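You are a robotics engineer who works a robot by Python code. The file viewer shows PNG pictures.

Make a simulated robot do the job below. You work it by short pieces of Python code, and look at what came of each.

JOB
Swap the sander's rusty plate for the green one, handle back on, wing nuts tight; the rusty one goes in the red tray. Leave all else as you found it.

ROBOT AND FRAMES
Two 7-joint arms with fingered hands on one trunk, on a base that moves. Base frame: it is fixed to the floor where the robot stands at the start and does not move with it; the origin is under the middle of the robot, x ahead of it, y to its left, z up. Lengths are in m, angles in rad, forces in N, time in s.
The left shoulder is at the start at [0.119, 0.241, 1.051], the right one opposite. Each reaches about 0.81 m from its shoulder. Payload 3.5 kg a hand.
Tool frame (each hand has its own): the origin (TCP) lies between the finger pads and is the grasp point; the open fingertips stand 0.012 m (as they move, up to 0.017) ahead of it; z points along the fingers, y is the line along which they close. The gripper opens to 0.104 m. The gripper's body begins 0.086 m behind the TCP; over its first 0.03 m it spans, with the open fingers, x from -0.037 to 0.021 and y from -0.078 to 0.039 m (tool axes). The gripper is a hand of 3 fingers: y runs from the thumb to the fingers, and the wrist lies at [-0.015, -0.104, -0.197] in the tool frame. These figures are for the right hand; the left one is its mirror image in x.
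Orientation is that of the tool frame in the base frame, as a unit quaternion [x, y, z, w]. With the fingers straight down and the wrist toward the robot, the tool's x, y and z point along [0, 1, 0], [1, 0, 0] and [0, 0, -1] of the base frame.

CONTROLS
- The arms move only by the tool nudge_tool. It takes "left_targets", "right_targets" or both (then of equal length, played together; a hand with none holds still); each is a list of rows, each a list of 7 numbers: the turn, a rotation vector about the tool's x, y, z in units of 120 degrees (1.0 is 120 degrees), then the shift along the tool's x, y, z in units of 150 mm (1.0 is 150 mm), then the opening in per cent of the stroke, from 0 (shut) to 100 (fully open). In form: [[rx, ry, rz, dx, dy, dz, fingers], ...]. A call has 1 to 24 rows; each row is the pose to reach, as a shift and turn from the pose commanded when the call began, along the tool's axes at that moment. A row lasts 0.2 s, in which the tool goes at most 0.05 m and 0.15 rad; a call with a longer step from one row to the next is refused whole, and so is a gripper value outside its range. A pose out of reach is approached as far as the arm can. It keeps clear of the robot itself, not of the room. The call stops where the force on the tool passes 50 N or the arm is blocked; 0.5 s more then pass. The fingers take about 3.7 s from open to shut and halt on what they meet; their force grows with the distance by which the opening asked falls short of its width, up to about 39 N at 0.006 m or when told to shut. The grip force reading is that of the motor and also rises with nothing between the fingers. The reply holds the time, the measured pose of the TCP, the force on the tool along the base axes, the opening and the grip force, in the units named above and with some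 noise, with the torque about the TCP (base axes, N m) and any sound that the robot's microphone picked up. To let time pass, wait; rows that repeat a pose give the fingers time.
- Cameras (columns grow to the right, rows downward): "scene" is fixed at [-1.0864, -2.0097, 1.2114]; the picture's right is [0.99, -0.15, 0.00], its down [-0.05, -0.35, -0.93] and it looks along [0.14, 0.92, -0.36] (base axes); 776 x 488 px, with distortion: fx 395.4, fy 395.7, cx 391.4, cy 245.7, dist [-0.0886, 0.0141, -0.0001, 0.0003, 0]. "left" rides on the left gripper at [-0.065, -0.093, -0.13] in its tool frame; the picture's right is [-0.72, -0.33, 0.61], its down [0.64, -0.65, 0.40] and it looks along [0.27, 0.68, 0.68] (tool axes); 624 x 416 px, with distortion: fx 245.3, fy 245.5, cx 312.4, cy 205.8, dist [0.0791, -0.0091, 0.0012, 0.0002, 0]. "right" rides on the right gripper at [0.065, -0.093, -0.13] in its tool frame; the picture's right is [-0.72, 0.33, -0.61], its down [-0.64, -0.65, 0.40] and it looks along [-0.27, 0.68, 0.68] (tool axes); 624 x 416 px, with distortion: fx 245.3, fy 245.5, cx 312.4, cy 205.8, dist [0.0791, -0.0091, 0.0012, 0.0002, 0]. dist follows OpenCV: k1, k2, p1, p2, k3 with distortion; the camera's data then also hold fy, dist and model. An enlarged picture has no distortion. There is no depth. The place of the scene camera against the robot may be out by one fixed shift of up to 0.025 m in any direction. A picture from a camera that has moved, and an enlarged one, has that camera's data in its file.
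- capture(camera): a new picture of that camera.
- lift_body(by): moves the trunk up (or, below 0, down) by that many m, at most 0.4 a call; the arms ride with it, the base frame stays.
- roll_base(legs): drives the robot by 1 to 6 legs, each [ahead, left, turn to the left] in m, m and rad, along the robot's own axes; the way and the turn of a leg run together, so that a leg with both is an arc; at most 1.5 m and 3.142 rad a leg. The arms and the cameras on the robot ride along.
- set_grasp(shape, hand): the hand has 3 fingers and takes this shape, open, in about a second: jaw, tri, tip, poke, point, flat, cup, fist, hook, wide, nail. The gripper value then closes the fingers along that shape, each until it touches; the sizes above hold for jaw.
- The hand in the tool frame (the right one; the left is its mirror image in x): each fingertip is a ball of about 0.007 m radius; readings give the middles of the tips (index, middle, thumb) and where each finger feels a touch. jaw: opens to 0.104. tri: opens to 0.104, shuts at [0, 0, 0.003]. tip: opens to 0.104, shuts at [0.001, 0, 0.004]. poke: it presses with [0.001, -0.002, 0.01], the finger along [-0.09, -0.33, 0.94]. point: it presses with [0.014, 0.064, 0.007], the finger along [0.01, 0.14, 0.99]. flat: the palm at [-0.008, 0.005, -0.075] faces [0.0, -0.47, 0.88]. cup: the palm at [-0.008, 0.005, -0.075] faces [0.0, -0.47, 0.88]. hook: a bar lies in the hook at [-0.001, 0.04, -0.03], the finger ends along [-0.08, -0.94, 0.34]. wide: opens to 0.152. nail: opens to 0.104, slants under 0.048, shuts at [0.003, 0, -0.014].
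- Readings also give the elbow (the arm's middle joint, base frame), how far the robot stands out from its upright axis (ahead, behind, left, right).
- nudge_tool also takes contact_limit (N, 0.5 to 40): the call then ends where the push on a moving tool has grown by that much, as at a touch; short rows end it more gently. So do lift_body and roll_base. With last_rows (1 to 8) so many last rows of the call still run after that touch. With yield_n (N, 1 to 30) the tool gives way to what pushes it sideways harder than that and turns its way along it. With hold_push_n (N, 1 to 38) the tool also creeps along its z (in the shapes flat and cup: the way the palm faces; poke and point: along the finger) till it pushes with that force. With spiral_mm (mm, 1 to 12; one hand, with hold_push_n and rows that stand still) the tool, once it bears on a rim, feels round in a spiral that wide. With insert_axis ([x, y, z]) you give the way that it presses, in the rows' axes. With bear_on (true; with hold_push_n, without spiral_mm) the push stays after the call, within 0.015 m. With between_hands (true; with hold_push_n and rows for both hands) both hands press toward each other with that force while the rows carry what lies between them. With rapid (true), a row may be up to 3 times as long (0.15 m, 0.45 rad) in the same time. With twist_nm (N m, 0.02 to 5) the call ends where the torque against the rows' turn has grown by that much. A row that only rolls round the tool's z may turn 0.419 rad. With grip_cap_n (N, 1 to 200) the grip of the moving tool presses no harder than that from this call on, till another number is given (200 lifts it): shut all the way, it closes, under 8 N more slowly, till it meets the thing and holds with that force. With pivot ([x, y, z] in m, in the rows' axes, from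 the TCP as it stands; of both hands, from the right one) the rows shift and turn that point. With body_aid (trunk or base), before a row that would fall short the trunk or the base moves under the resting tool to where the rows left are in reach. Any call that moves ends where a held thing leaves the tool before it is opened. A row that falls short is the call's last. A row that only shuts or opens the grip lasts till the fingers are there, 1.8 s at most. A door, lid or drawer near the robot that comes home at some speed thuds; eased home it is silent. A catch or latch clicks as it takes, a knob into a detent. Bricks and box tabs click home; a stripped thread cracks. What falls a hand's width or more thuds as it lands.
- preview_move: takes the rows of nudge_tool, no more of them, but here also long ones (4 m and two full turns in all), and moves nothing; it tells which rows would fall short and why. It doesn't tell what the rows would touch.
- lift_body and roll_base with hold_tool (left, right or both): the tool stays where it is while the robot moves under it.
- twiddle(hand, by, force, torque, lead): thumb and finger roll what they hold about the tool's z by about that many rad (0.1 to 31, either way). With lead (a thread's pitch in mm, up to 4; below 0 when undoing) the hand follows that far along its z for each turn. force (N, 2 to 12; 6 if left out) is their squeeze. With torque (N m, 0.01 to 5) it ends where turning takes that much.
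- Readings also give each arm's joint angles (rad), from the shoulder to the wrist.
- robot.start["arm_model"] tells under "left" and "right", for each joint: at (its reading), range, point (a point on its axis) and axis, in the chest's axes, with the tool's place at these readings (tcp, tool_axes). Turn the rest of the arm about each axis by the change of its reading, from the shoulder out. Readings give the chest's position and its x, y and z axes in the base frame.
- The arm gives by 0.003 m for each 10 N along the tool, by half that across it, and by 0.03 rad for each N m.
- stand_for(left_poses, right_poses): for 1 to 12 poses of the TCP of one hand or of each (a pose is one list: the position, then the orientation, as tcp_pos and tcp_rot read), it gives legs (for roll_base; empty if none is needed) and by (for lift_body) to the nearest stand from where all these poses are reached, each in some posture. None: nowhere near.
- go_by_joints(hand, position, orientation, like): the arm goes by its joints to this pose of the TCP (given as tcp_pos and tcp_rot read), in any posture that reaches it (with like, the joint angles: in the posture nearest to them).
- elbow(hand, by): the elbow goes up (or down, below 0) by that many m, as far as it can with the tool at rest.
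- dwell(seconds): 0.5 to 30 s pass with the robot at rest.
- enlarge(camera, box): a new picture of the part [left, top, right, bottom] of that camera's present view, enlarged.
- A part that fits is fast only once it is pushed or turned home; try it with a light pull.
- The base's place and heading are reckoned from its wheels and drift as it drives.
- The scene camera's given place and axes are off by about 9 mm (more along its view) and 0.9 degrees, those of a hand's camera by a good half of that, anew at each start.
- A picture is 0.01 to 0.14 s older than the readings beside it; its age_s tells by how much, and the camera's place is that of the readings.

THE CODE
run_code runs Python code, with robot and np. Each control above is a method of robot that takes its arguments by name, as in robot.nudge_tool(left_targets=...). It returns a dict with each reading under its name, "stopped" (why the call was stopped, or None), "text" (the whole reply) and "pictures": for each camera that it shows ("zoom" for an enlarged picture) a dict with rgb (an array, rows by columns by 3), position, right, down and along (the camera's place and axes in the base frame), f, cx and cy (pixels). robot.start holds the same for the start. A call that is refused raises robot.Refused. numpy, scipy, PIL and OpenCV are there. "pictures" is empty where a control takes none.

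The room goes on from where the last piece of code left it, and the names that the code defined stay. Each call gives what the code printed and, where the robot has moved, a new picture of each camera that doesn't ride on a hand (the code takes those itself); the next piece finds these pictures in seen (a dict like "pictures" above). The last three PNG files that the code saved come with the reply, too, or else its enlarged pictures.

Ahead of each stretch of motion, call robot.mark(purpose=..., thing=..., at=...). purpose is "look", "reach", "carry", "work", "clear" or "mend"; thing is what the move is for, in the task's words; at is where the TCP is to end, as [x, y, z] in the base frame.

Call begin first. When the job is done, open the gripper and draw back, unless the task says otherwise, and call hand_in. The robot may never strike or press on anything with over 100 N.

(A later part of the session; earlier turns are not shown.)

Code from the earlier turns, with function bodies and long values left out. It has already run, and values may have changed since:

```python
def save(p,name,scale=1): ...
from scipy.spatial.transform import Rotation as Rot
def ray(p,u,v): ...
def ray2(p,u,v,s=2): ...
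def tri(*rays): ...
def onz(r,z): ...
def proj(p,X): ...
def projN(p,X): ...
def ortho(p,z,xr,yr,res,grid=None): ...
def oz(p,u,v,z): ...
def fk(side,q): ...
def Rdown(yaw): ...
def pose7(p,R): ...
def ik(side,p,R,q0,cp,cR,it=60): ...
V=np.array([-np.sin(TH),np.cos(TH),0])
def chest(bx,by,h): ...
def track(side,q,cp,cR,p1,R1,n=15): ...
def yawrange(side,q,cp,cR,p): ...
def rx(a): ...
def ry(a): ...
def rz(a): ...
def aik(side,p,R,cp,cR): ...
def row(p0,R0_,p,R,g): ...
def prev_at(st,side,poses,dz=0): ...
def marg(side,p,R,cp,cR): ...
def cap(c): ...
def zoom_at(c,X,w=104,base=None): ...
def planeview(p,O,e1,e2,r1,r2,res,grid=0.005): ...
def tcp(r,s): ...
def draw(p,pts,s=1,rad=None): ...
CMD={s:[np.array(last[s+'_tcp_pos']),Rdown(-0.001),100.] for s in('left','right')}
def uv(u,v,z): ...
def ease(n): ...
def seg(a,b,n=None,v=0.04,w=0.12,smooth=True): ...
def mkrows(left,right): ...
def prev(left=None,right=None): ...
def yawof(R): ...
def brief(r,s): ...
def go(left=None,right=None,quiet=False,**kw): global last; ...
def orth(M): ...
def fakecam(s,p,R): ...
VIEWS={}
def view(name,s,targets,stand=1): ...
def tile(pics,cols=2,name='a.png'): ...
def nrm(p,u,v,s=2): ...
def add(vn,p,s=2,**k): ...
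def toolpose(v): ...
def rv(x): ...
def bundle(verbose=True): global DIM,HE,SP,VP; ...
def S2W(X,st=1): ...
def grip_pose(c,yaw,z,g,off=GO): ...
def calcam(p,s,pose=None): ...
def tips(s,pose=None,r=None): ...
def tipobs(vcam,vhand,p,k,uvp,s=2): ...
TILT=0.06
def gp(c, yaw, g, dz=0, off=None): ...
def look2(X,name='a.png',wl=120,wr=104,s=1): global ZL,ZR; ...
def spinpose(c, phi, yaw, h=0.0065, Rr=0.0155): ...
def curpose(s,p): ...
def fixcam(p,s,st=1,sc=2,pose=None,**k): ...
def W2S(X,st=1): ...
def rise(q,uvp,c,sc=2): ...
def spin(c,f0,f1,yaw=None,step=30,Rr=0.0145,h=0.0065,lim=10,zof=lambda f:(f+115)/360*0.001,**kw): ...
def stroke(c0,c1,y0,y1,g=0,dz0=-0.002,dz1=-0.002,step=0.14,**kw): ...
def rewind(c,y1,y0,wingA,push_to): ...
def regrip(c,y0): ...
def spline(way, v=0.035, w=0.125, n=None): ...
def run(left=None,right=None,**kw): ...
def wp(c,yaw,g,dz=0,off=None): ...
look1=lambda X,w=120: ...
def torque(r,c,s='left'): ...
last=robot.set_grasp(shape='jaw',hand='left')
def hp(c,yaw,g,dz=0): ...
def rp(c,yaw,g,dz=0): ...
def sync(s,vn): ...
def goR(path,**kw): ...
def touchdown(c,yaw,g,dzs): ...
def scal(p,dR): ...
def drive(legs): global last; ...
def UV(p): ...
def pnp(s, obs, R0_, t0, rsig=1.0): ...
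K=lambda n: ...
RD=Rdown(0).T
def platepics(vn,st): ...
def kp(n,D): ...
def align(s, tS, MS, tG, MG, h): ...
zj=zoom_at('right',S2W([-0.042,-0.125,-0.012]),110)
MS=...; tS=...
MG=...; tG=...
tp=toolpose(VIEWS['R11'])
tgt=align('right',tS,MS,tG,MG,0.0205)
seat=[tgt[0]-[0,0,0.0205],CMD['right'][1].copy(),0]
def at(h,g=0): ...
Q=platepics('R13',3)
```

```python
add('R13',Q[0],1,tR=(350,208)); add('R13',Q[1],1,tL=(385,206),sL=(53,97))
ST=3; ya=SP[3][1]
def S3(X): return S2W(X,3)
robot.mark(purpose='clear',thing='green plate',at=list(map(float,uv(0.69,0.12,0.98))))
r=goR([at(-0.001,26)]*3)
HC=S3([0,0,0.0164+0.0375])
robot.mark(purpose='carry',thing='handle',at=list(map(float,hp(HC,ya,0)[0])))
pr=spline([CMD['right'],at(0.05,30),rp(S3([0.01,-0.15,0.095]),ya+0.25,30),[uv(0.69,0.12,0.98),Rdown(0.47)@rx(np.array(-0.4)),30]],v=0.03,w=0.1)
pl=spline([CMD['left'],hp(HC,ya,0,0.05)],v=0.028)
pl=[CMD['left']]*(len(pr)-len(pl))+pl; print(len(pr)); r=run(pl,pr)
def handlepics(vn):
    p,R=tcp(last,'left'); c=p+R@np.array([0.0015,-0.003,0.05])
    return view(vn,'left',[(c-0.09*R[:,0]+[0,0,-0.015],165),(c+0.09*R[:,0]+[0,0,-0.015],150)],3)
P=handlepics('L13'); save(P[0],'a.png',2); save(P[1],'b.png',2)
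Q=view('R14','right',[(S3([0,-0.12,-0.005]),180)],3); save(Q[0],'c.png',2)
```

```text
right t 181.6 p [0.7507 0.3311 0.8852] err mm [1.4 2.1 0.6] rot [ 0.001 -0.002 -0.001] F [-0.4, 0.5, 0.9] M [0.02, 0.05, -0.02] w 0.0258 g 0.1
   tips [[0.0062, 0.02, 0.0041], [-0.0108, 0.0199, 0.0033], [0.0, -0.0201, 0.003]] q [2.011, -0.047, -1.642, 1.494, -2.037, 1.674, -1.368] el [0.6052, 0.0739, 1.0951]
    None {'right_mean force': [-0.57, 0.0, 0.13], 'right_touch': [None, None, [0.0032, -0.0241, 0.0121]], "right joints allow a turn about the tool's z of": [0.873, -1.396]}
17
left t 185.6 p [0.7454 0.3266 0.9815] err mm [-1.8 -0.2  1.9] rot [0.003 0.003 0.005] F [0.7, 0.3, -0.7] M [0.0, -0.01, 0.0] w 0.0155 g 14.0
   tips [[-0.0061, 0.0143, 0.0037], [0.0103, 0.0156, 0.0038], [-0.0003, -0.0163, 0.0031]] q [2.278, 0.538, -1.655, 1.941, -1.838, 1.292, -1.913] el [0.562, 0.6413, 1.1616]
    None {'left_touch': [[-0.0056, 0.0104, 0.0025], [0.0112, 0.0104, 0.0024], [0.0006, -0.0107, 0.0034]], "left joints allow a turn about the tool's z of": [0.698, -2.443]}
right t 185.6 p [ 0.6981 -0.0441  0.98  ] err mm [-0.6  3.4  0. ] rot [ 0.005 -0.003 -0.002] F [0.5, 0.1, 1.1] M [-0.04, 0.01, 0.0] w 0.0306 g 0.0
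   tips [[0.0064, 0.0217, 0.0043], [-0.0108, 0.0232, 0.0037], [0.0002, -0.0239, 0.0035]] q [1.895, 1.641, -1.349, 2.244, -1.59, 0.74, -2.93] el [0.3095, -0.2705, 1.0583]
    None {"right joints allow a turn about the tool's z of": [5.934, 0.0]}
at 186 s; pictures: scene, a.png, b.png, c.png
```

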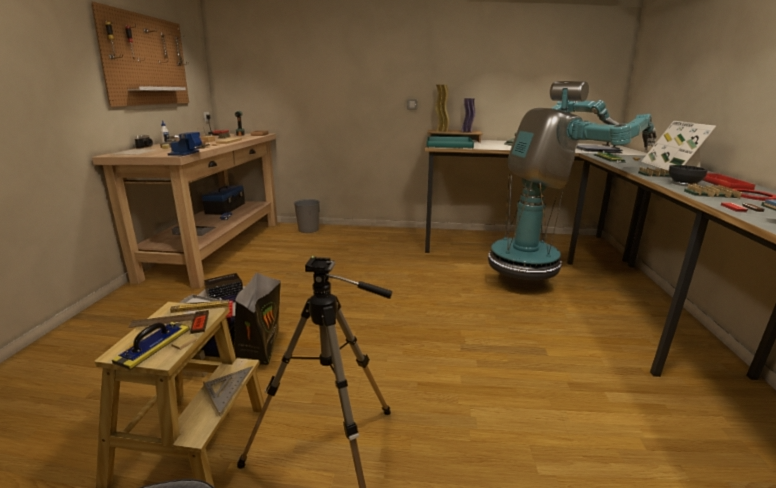

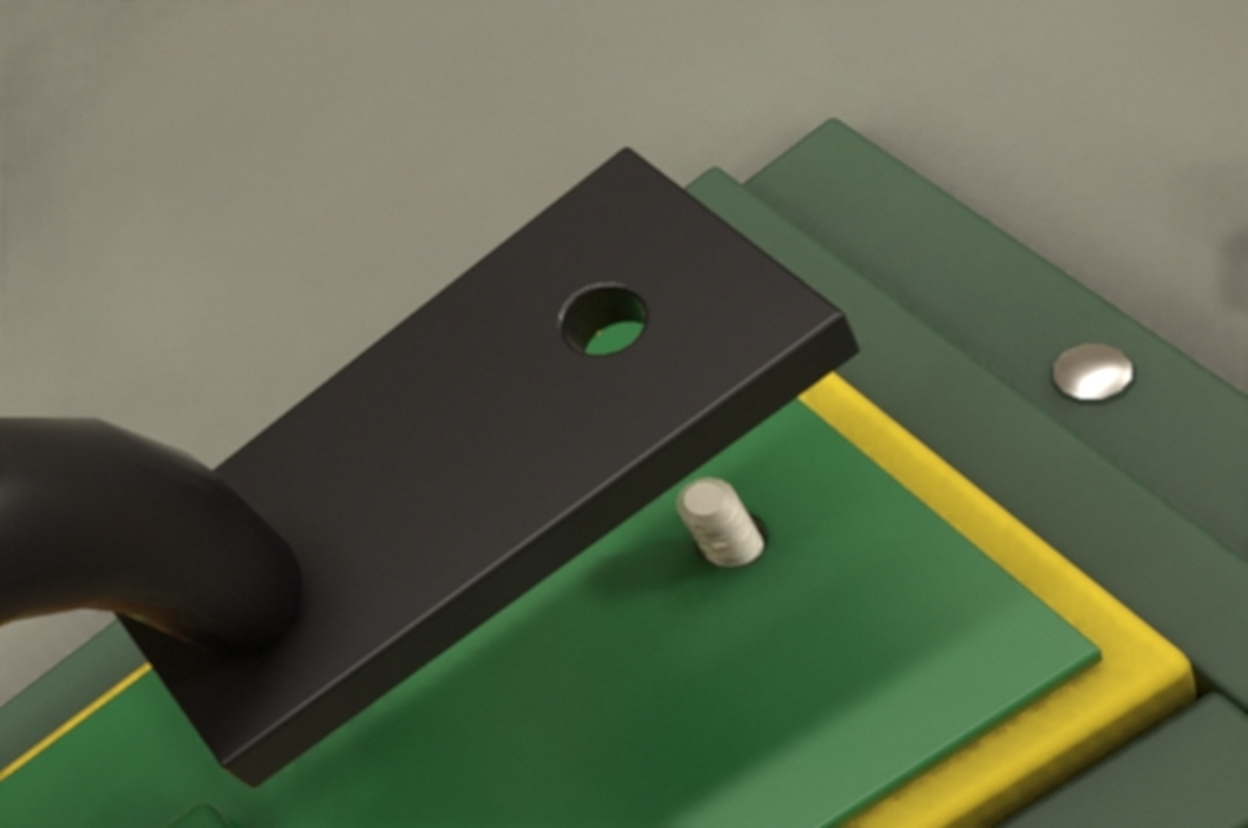

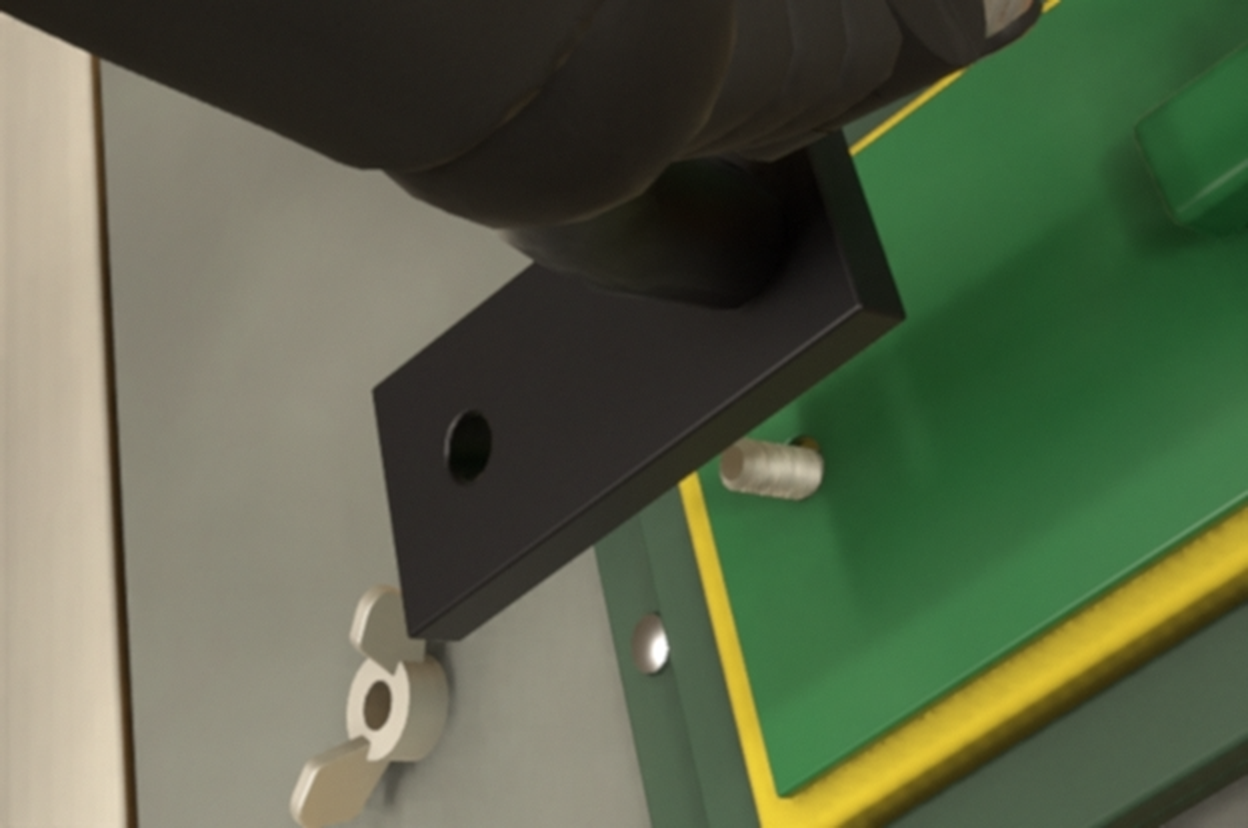

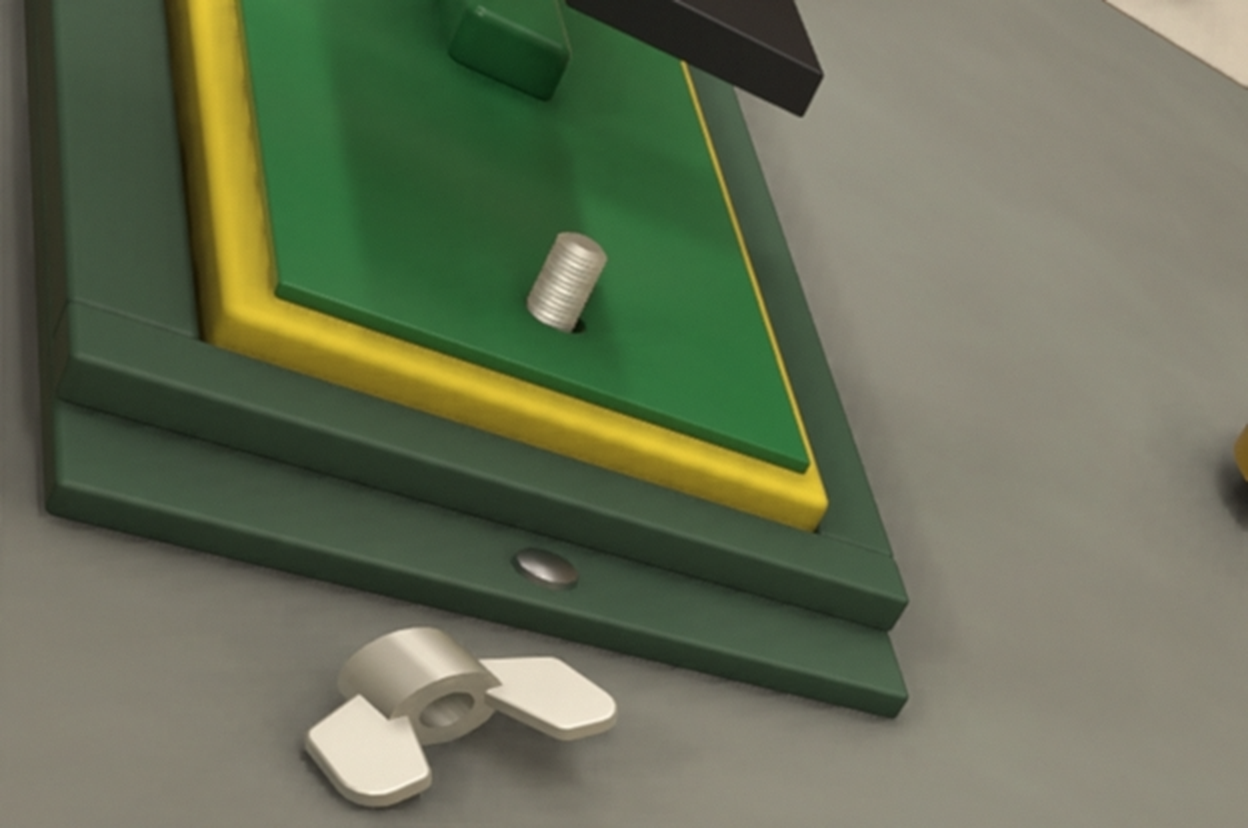

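```python
add('L13',P[0],tR=(703,497),sR=(1093,372),jRf=(833,117),wRf=(716,166)); add('L13',P[1],tL=(732,464),sL=(651,644))
add('R14',Q[0],tR=(583,247),sR=(547,567),jRf=(908,696),wRf=(908,601),wRn=(72,357),jRn=(58,484))
RDL=(Rdown(0)@rx(np.array(-TILT))).T
tS,MS=pnp('left',[(P[0],(703,497),2,K('tR')),(P[0],(1093,372),2,K('sR')),(P[0],(833,117),2,K('jRf')),(P[0],(716,166),2,K('wRf')),(P[1],(732,464),2,K('tL')),(P[1],(651,644),2,K('sL'))],RDL,np.array([0,0,0.11]))
tH,MH=pnp('left',[(P[0],(604,319),2,K('gR')),(P[0],(627,146),2,K('fRf')),(P[0],(844,313),2,K('fRn')),(P[0],(221,764),2,K('fRin')),(P[1],(468,447),2,K('gL')),(P[1],(372,391),2,K('fLf')),(P[1],(409,638),2,K('fLn')),(P[1],(859,306),2,K('fLin'))],RDL,np.array([0,0,0.057]))
print(tH,Rot.from_matrix(MH@RDL.T).as_rotvec())
# where the green plate's near corners lie in the sander frame, to use as marks close up
def onmodel(p,s,m,sc,t,M,z):
    d=M.T@HE[s][1]@np.r_[nrm(p,*m,sc),1]; o=M.T@(HE[s][0]-t); return o+d*(z-o[2])/d[2]
gRn=onmodel(P[0],'left',(1102,653),2,tS,MS,0); gLn=onmodel(P[1],'left',(779,796),2,tS,MS,0); nutLb=onmodel(P[1],'left',(377,705),2,tS,MS,0.8575-0.872); print(gRn,gLn,nutLb)
tgt=align('left',tS,MS,tH,MH,0.0175)
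r=go(spline([CMD['left'],[tgt[0]+[0,0,0.01],tgt[1],0],tgt],v=0.012))
P=handlepics('L14'); save(P[0],'a.png',2); save(P[1],'b.png',2); save(zoom_at('right',S3([0,-0.097,0.015])),'c.png')
```

```text
pnp res px [ 0.4  0.4 -0.3 -1.4  0.8  0.6 -0.6  0.5 -0.5  0.4  0.2 -0.5]
  pnp res px [ 0.1 -0.   0.  -0.1 -0.6 -0.5  0.5  0.7  0.5  0.4 -0.2 -0.2 -0.6 -0.7  0.2  0.4]
[ 0.0015 -0.0029  0.0558] [-0.0097 -0.0135  0.003 ]
[-0.0313 -0.114  -0.    ] [-0.0308  0.1126  0.    ] [ 0.0153  0.1946 -0.0145]
  step mm [-0.5314  1.9403 35.0626] rot [0.0228 0.0095 0.0021]
left t 186.9 p [0.7509 0.3242 0.9455] err mm [-0.1 -1.   0.8] rot [-0.001 -0.003 -0.002] F [-1.0, -0.5, -1.6] M [0.0, -0.01, 0.05] w 0.0155 g 13.9
   tips [[-0.0061, 0.0143, 0.0037], [0.0103, 0.0156, 0.0038], [-0.0003, -0.0163, 0.0031]] q [2.213, 0.527, -1.695, 1.944, -1.908, 1.258, -1.894] el [0.5723, 0.639, 1.1456]
    None {'left_touch': [[-0.0058, 0.0099, 0.0027], [0.0109, 0.0097, 0.0036], [0.0001, -0.0116, 0.0029]], "left joints allow a turn about the tool's z of": [0.698, -2.443]}
at 187 s; pictures: scene, a.png, b.png, c.png
```

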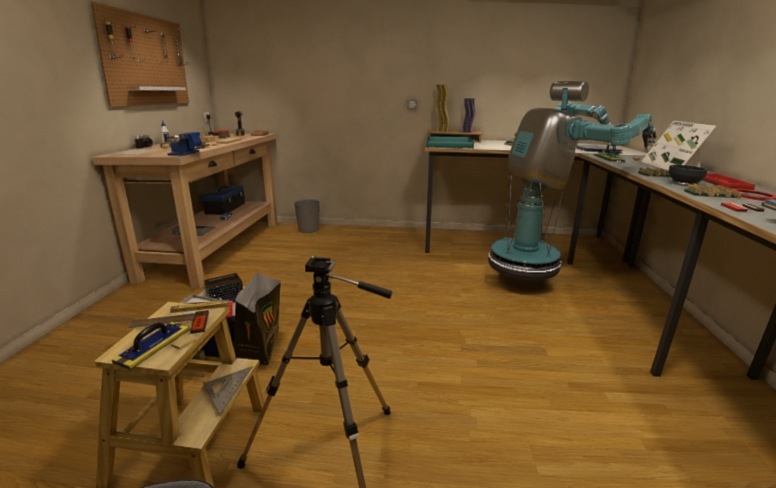

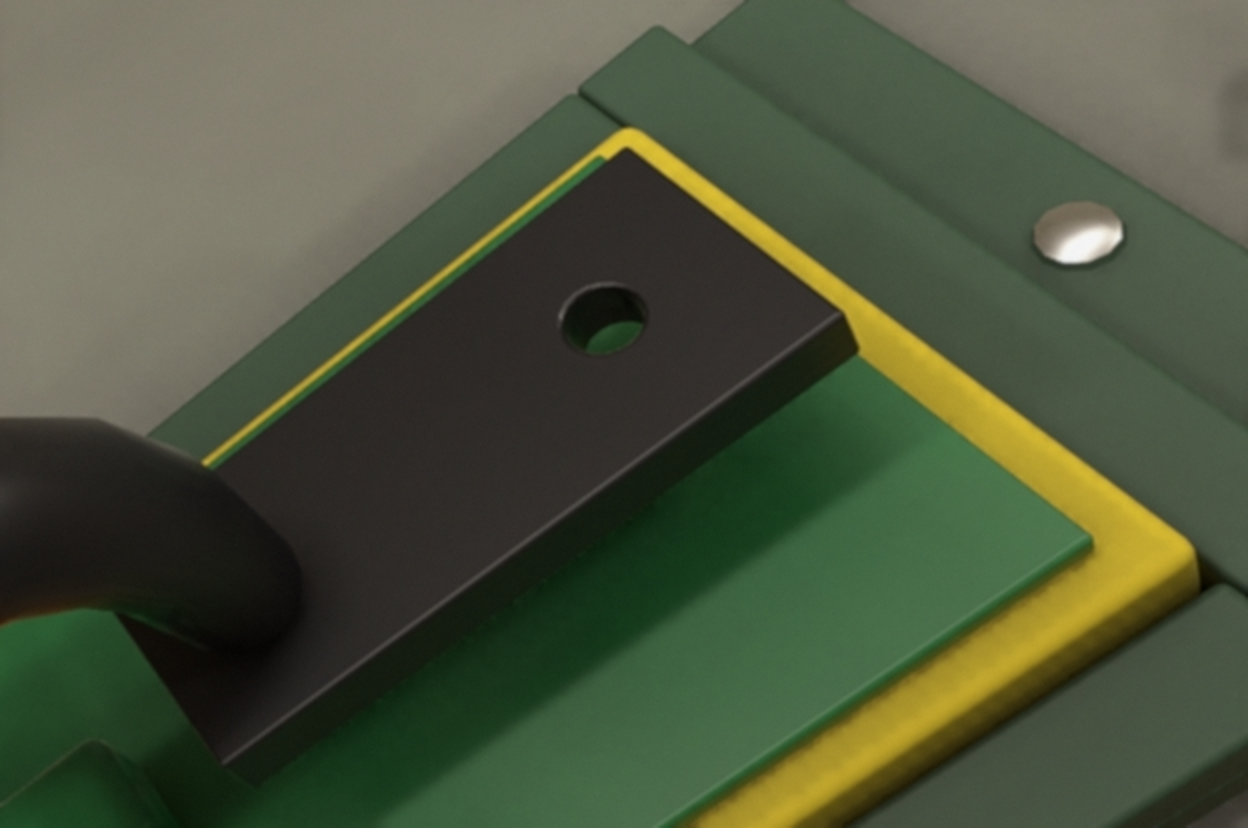

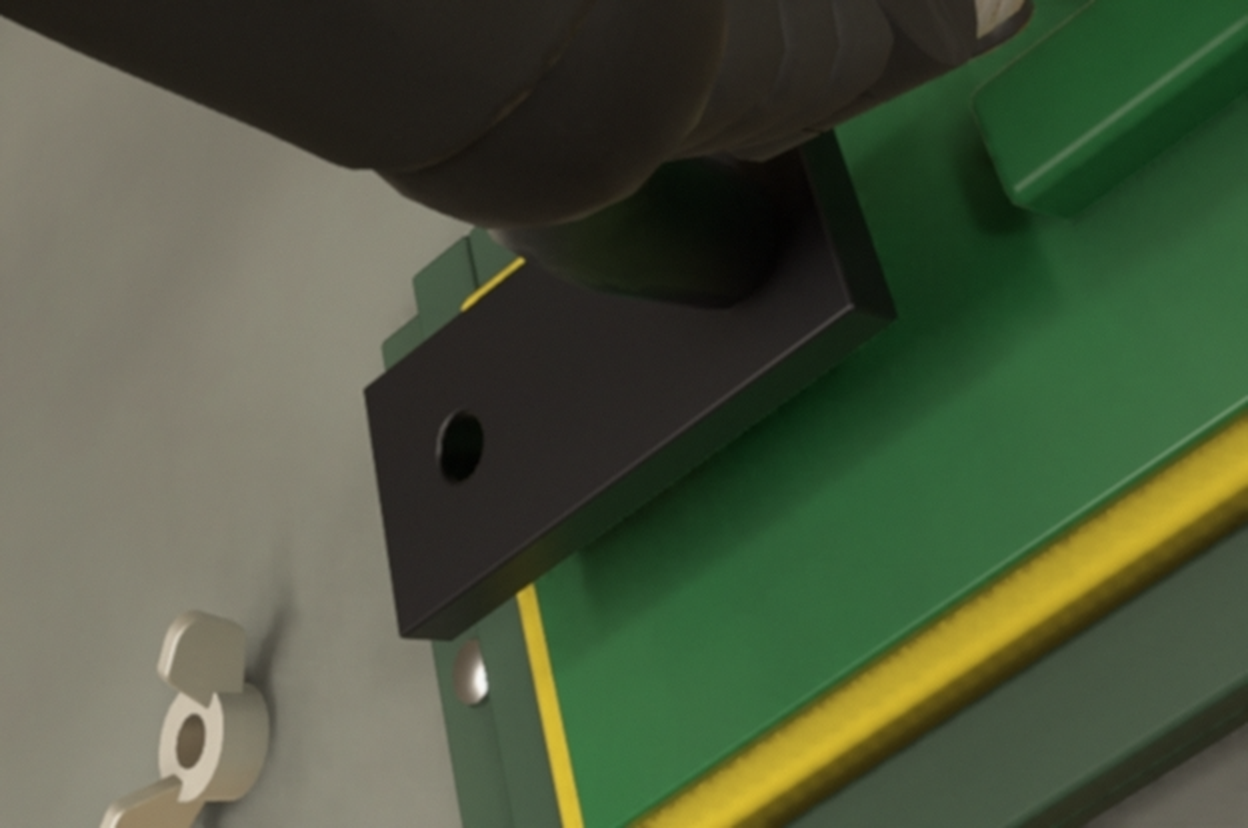

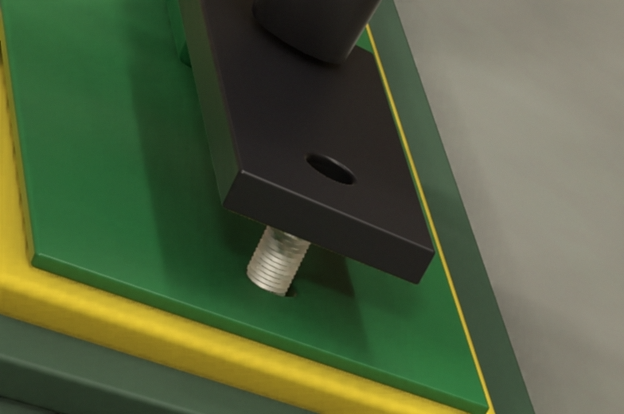

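```python
tS,MS=pnp('left',[(P[0],(1079,233),2,K('sR')),(P[0],(658,24),2,K('wRf')),(P[0],(577,92),2,K('cRf')),(P[0],(1093,538),2,gRn),(P[1],(380,345),2,K('jLf')),(P[1],(413,278),2,K('wLf')),(P[1],(469,235),2,K('cLf')),(P[1],(191,741),2,nutLb)],RDL,np.array([0,0,0.075]))
for n in('hL','hR'): print(n,(MS.T@(tH+MH@K(n)-tS)-K(n))*1000)
tgt=align('left',tS,MS,tH,MH,0.0175)
```

```text
pnp res px [-0.5 -1.4 -0.5  0.8 -0.7 -0.3  1.   1.1  1.8  0.1  0.8  0.   0.  -0.4 -2.  -0.2]
hL [ 2.446  -0.1059 16.7159]
hR [ 0.9431 -0.0985 17.499 ]
  step mm [-0.1263 -1.4195 -0.4633] rot [ 0.0043  0.0044 -0.0075]
at 187 s; pictures: none, as the robot has not moved
```

```python
zj=zoom_at('left',S3([-0.035,0.12,-0.005]),110); save(zj,'a.png',2)
zr=zoom_at('right',S3([0,-0.097,0.015]),180); save(zr,'b.png',2)
```

```text
at 187 s; pictures: a.png, b.png
```

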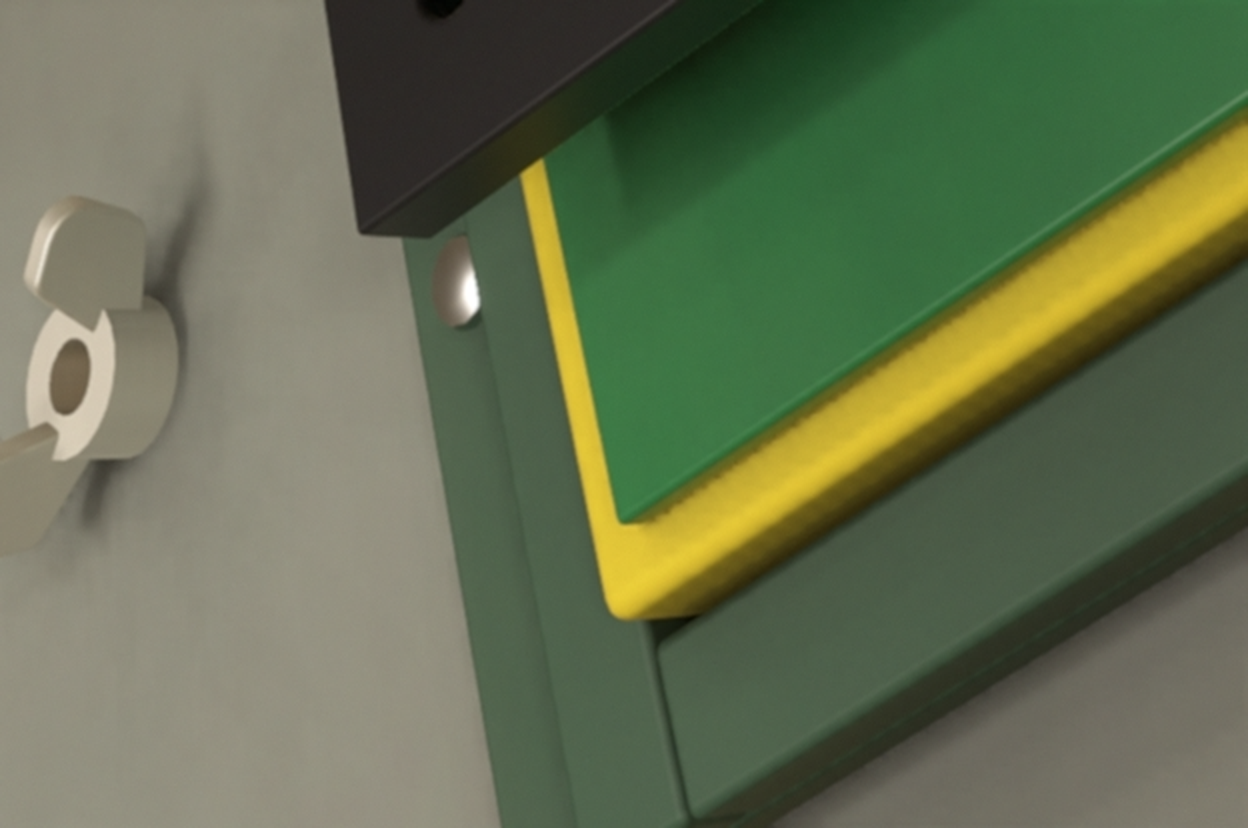

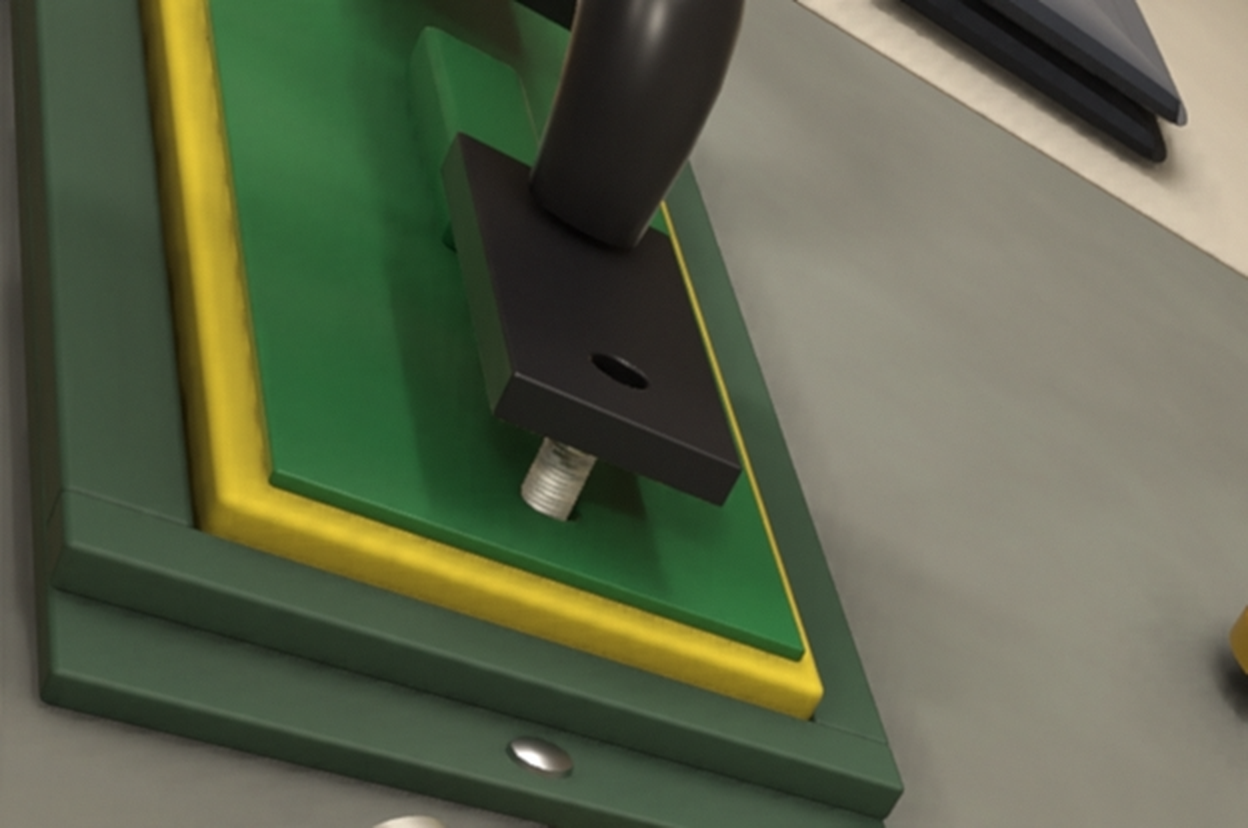

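```python
tS,MS=pnp('left',[(P[0],(1079,233),2,K('sR')),(P[0],(658,24),2,K('wRf')),(P[0],(577,92),2,K('cRf')),(P[0],(1093,538),2,gRn),(P[1],(380,345),2,K('jLf')),(P[1],(413,278),2,K('wLf')),(P[1],(469,235),2,K('cLf')),(zj,(620,522),2,gLn),(zj,(691,823),2,K('cLn'))],RDL,np.array([0,0,0.075]))
for n in('hL','hR'): print(n,(MS.T@(tH+MH@K(n)-tS)-K(n))*1000)
gR=MS.T@(tH+MH@K('gR')-tS)
tp=toolpose(VIEWS['R14']); Rs=rz(np.array(ya))
t2,M2=pnp('right',[(Q[0],(583,247),2,K('tR')),(Q[0],(547,567),2,K('sR')),(Q[0],(908,696),2,K('jRf')),(Q[0],(908,601),2,K('wRf')),(Q[0],(72,357),2,K('wRn')),(Q[0],(58,484),2,K('jRn'))],tp[1].T@Rs,tp[1].T@(SP[3][0]-tp[0]),0.003)
print('screw now',onmodel(zr,'right',(540,756),2,t2,M2,K('sR')[2])-K('sR'))
print('hole by right cam',(onmodel(zr,'right',(620,371),2,t2,M2,gR[2])-K('gR'))*1000,'by left',(gR-K('gR'))*1000)
tgt=align('left',tS,MS,tH,MH,0.0175)
```

```text
pnp res px [-0.9 -1.3 -0.5  1.1 -0.6 -0.2  2.4  0.5  0.7  1.2  0.   1.  -0.6  0.4  1.6  1.3 -2.3 -2.8]
hL [ 2.9483  0.3368 16.6268]
hR [ 0.7599  0.357  18.3647]
  pnp res px [-1.6 -2.6 -0.4  0.7 -0.2  1.5  0.1  0.6  1.2 -0.4  0.6  0.3]
screw now [-0.0001  0.0002  0.    ]
hole by right cam [ 1.4519 -0.8524 18.3643] by left [ 0.7748  0.429  18.3643]
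  step mm [-0.8593 -1.9235 -0.084 ] rot [-0.0017  0.0095 -0.0108]
at 187 s; pictures: none, as the robot has not moved
```

```python
def shift(s,d,rot=(0,0,0),about=None):
    p,R,g=CMD[s]; Rs=rz(np.array(ya)); dR=rv(Rs@np.array(rot,float)); a=p if about is None else about
    return [a+dR@(p-a)+Rs@np.array(d,float),dR@R,g]
r=go([shift('left',[-0.0019,0,-0.001],(0.004,0,0.008),S3([0,0,0.0175]))])
P=handlepics('L15'); save(P[0],'a.png',2); save(P[1],'b.png',2)
```

```text
left t 187.6 p [0.7487 0.3261 0.9453] err mm [-0.4  0.6  1.6] rot [-0.006 -0.    -0.001] F [-0.6, -0.9, -0.4] M [0.03, -0.01, -0.02] w 0.0155 g 14.2
   tips [[-0.0061, 0.0143, 0.0037], [0.0103, 0.0156, 0.0038], [-0.0003, -0.0163, 0.0031]] q [2.213, 0.525, -1.696, 1.951, -1.913, 1.265, -1.878] el [0.5694, 0.6365, 1.1441]
    None {'left_touch': [[-0.0058, 0.0103, 0.0028], [0.0107, 0.01, 0.0032], [-0.0002, -0.0111, 0.0041]], "left joints allow a turn about the tool's z of": [0.698, -2.443]}
at 188 s; pictures: scene, a.png, b.png
```

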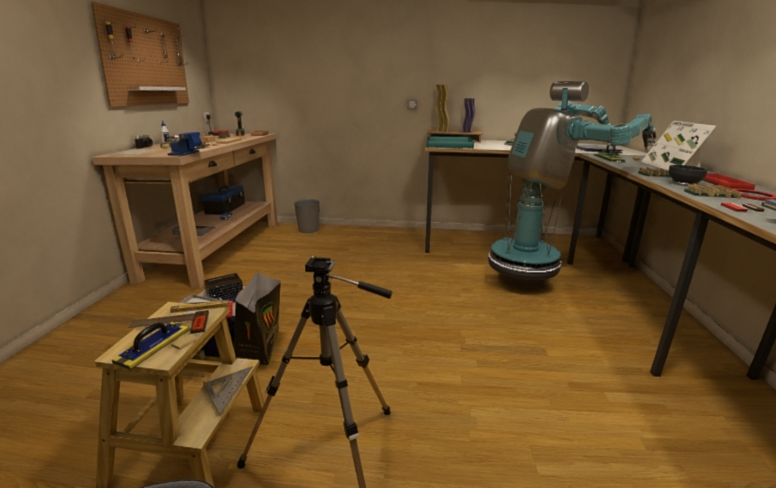

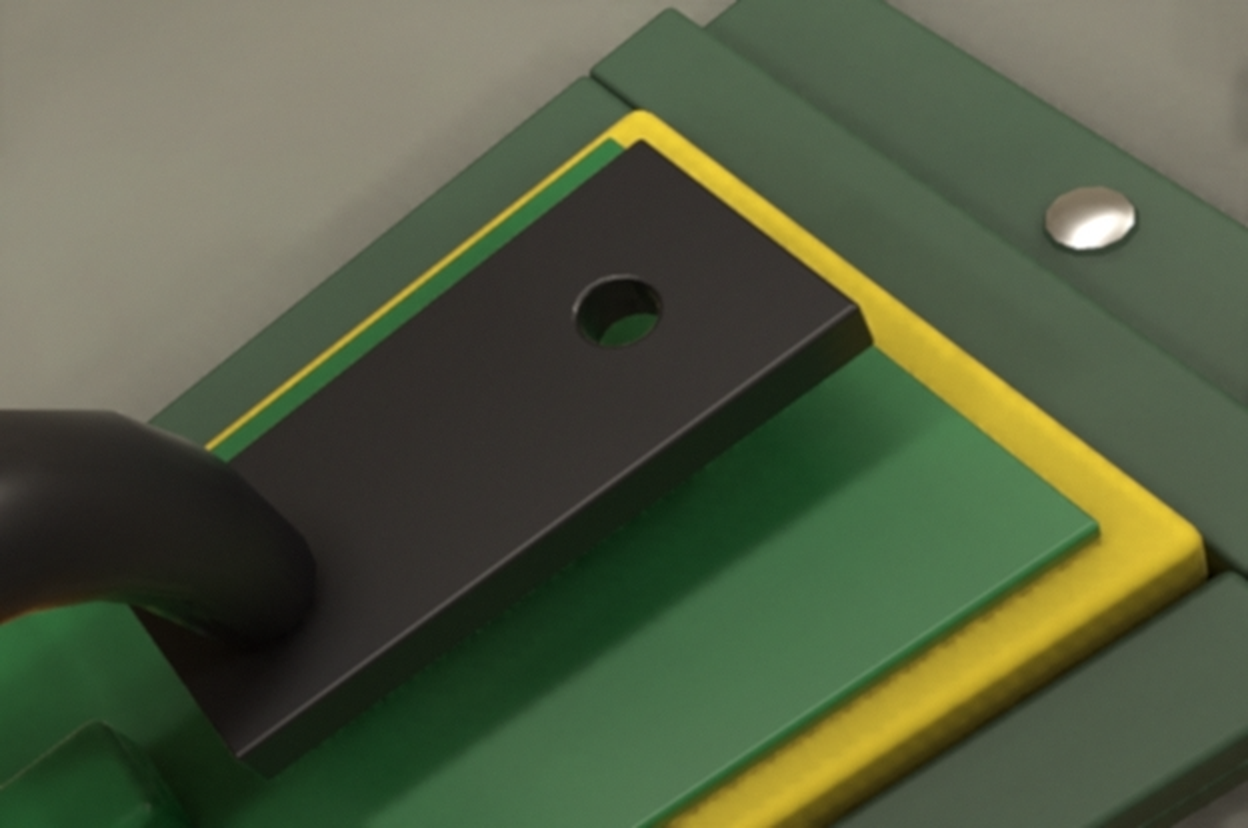

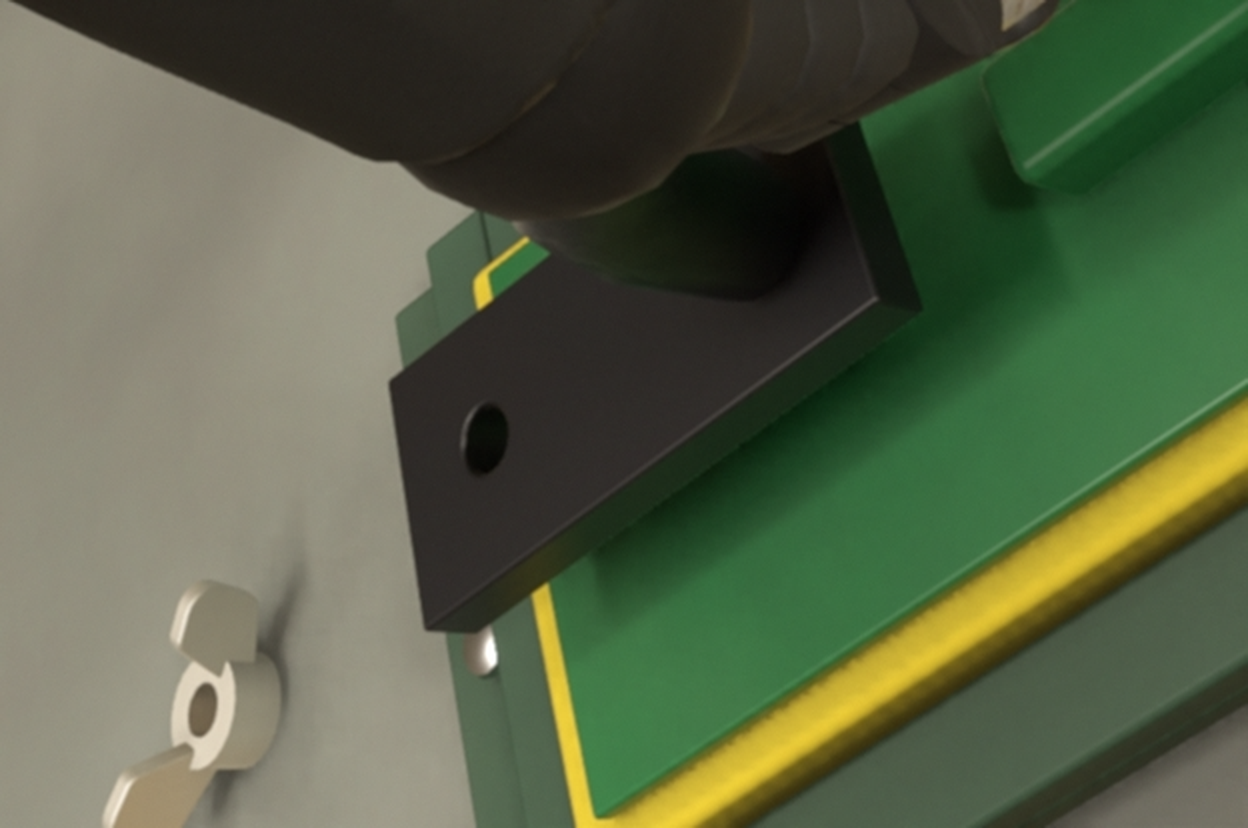

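```python
ob=[(P[0],(1091,218),2,K('sR')),(P[0],(671,7),2,K('wRf')),(P[0],(589,74),2,K('cRf')),(P[0],(1100,524),2,gRn),(P[1],(394,318),2,K('jLf')),(P[1],(426,251),2,K('wLf')),(P[1],(481,209),2,K('cLf')),(P[1],(595,818),2,gLn)]
for o in(ob,ob+[(P[1],(203,709),2,nutLb)]):
    tS,MS=pnp('left',o,RDL,np.array([0,0,0.075]))
    for n in('hL','hR'): print(n,(MS.T@(tH+MH@K(n)-tS)-K(n))*1000)
```

```text
pnp res px [-0.8 -1.1 -0.4  0.9 -0.6  0.1  1.4  0.6  0.5  0.1  0.1  0.1  0.  -0.7 -0.5 -0.1]
hL [ 0.5193  0.1156 14.586 ]
hR [ 0.392   0.123  16.2801]
  pnp res px [-0.6 -1.3 -0.6  0.4 -0.8 -0.3  1.1  1.4  1.5 -0.1  0.9  0.   0.7 -0.7 -0.2 -0.2 -2.1  0.4]
hL [ 0.4406 -0.1405 14.8947]
hR [ 0.62   -0.138  15.8582]
at 188 s; pictures: none, as the robot has not moved
```

```python
base=shift('left',[-0.0004,0,-0.0155])
def atl(h,g=0): return [base[0]+[0,0,h],base[1],g]
r=go([atl(h) for h in(0.0145,0.013,0.0115,0.01,0.008,0.006)],contact_limit=2.5)
P=handlepics('L16'); tile(P+[zoom_at('right',S3([0,-0.097,0.01]))])
```

```text
left t 189.1 p [0.7485 0.3269 0.9346] err mm [-0.2  1.3  0.4] rot [-0.006 -0.    -0.002] F [-0.4, 0.1, -0.9] M [0.0, 0.02, 0.02] w 0.0155 g 13.9
   tips [[-0.0061, 0.0143, 0.0037], [0.0103, 0.0156, 0.0038], [-0.0003, -0.0163, 0.0031]] q [2.196, 0.527, -1.707, 1.963, -1.939, 1.257, -1.862] el [0.5752, 0.6389, 1.1391]
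    None {'left_touch': [[-0.0058, 0.0098, 0.0031], [0.0113, 0.0094, 0.0031], [0.0002, -0.0105, 0.0027]], "left joints allow a turn about the tool's z of": [0.698, -2.618]}
at 189 s; pictures: scene, a.png
```

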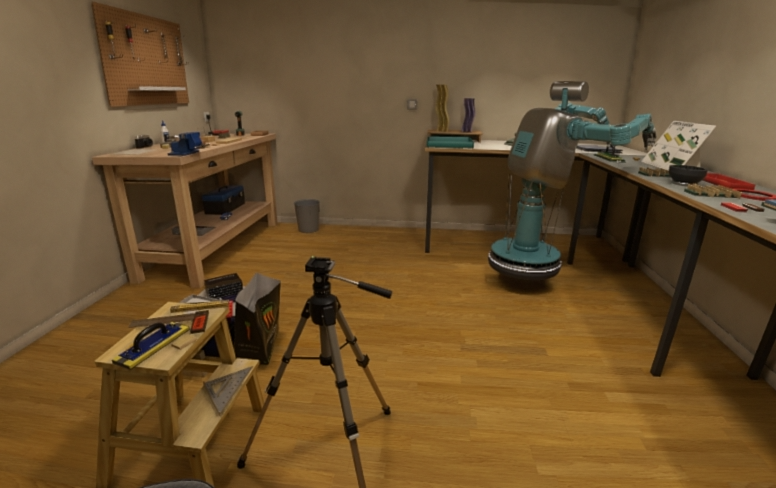

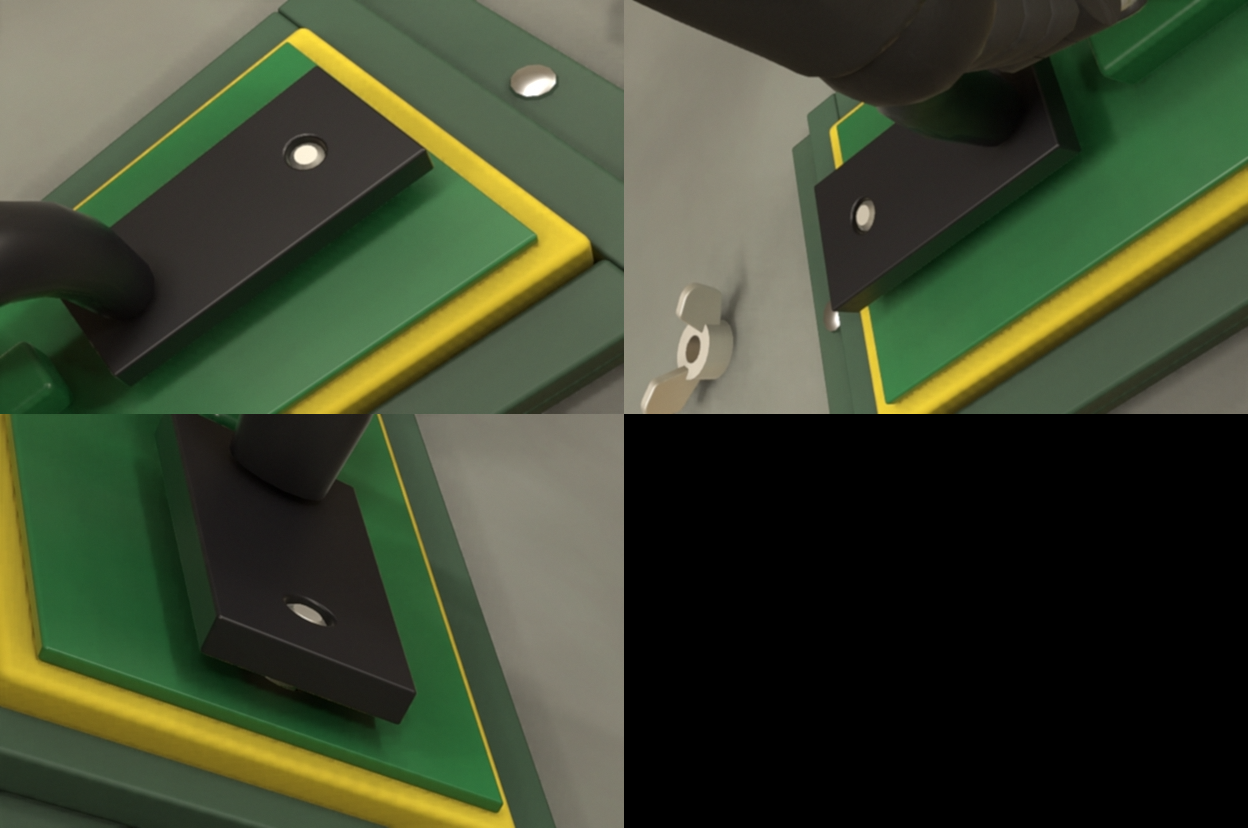

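```python
r=go([atl(h) for h in(0.003,0.001,-0.0005,-0.0015,-0.0025)],contact_limit=5)
P=handlepics('L17'); tile(P+[zoom_at('right',S3([0,-0.097,0.01]))]+[zoom_at('scene',S3([0,0,0.02]),50)['rgb'][40:,80:]])
```

```text
left t 190.5 p [0.7477 0.3246 0.9283] err mm [-1.  -1.   2.6] rot [-0.008 -0.004 -0.002] F [-1.4, 0.6, 3.3] M [0.0, 0.01, -0.02] w 0.0156 g 14.1
   tips [[-0.0061, 0.0143, 0.0037], [0.0103, 0.0156, 0.0038], [-0.0003, -0.0163, 0.0031]] q [2.183, 0.529, -1.714, 1.97, -1.96, 1.251, -1.85] el [0.5716, 0.6394, 1.136]
    None {'left_touch': [[-0.0062, 0.011, 0.0036], [0.0109, 0.0099, 0.0033], [-0.0001, -0.0106, 0.0026]], "left joints allow a turn about the tool's z of": [0.698, -2.618]}
at 190 s; pictures: scene, a.png
```

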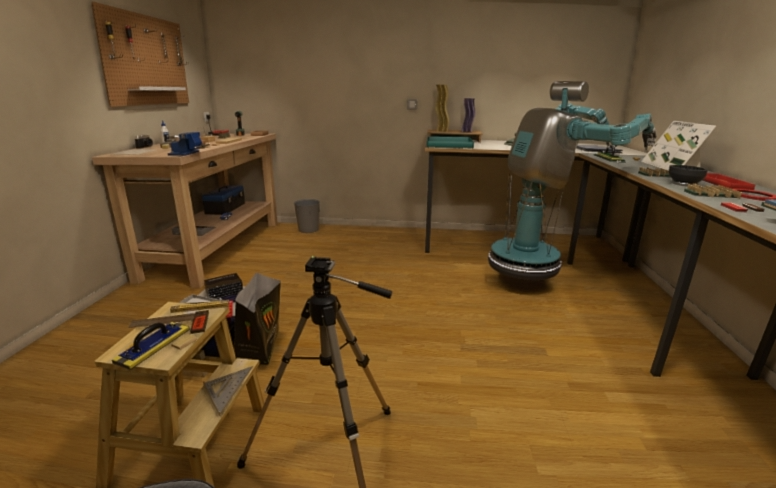

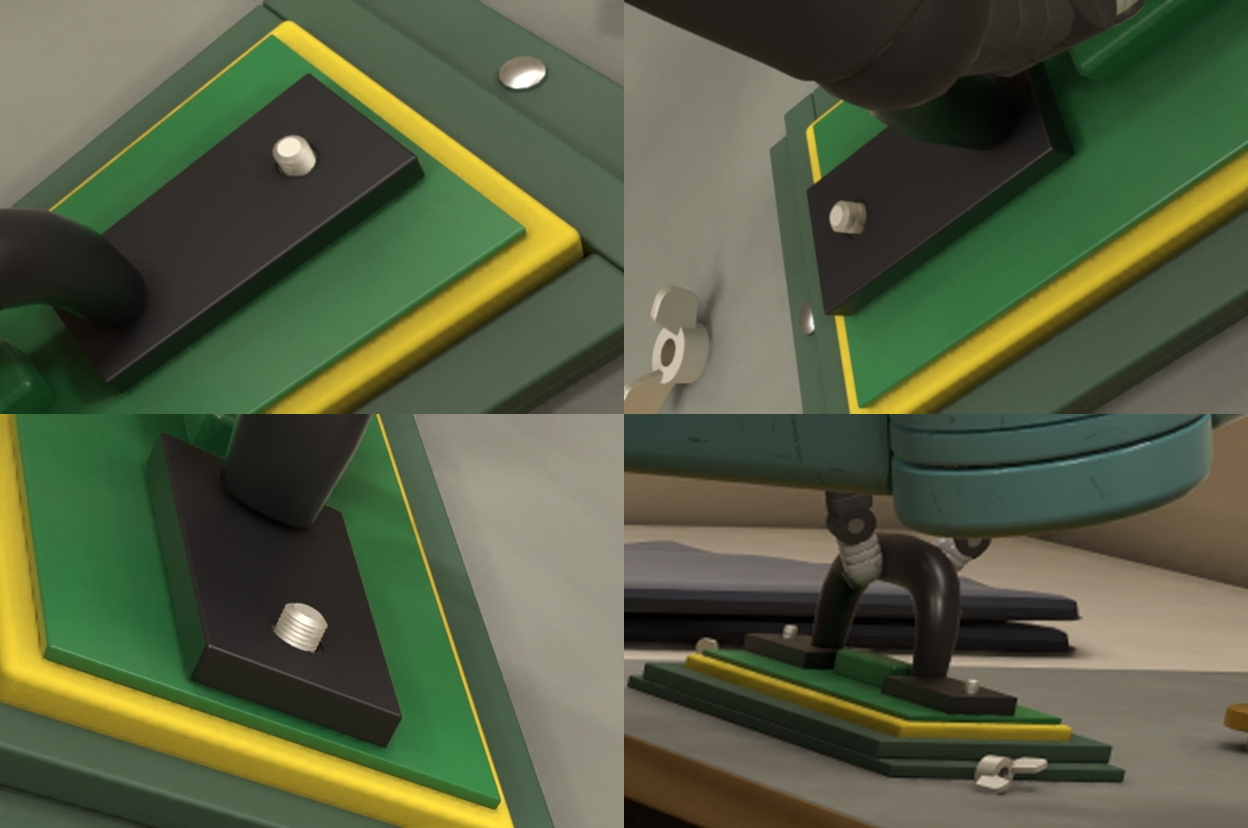

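```python
add('L17',P[0],1,tR=(288,148),sR=(523,72)); add('L17',P[1],1,tL=(213,216),jLf=(146,149),wLf=(161,114))
bundle(False); ya=SP[3][1]; print(SP[3]); nutR=S3(K('nR')); nutL=S3(K('nL'))
robot.mark(purpose='clear',thing='handle',at=list(map(float,atl(0.04)[0])))
r=go([atl(-0.0005,40)]*3); P=handlepics('L18'); sync('left','L18')
PL=S3(nutLb); PL[2]=0.8575
robot.mark(purpose='reach',thing='left wing nut',at=list(map(float,wp(PL,ya+0.8,0)[0])))
p,R,_=CMD['left']
r=run(spline([CMD['left'],[p+[0,0,0.03]+0.01*V,R,60],wp(S3([0.01,0.13,0.075]),ya+0.5,85),wp(PL,ya+0.8,100,0.06)]))
last=robot.set_grasp(shape='tip',hand='left')
r=go(seg(CMD['left'],wp(PL,ya+0.8,20,0.02),14,smooth=False)+[wp(PL,ya+0.8,20,0.02)])
P=view('L19','left',[(PL,120)],3); save(P[0],'a.png',2)
```

```text
(array([0.7482, 0.3281, 0.8721]), np.float64(-0.26797873124990934))
left t 191.5 p [0.7476 0.3246 0.9281] err mm [-1.1 -1.   0.4] rot [-0.006 -0.     0.   ] F [-0.2, -0.7, 0.0] M [0.0, -0.02, 0.03] w 0.0313 g 0.0
   tips [[-0.006, 0.0252, 0.0044], [0.0122, 0.0255, 0.0035], [0.0, -0.026, 0.003]] q [2.183, 0.527, -1.714, 1.97, -1.957, 1.251, -1.852] el [0.5716, 0.6394, 1.136]
    None {'left_mean force': [-0.02, -0.18, 0.41], "left joints allow a turn about the tool's z of": [0.698, -2.618]}
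left t 194.2 p [0.8082 0.5214 0.9274] err mm [-0.  -0.1  2.7] rot [ 0.002 -0.001 -0.004] F [-0.2, -0.6, 0.7] M [-0.03, -0.02, 0.0] w 0.1009 g 0.0
   tips [[-0.0063, 0.0582, 0.0031], [0.0107, 0.0587, 0.0039], [-0.0005, -0.0589, 0.0025]] q [2.215, 0.775, -1.817, 1.848, -2.03, 1.527, -1.536] el [0.5333, 0.7001, 1.1256]
    None {"left joints allow a turn about the tool's z of": [1.047, -1.92]}
left t 198.6 p [0.8092 0.5223 0.8863] err mm [1.  0.8 1.6] rot [0.005 0.001 0.001] F [0.3, 0.7, 0.0] M [-0.01, -0.02, 0.0] w 0.0213 g 0.0
   tips [[-0.0008, 0.0141, 0.0029], [0.0077, -0.0045, -0.0481], [0.0004, -0.0163, 0.0018]] q [2.155, 0.77, -1.88, 1.864, -2.101, 1.471, -1.459] el [0.5378, 0.7007, 1.1143]
    None {"left joints allow a turn about the tool's z of": [1.047, -2.094]}
at 199 s; pictures: scene, a.png
```

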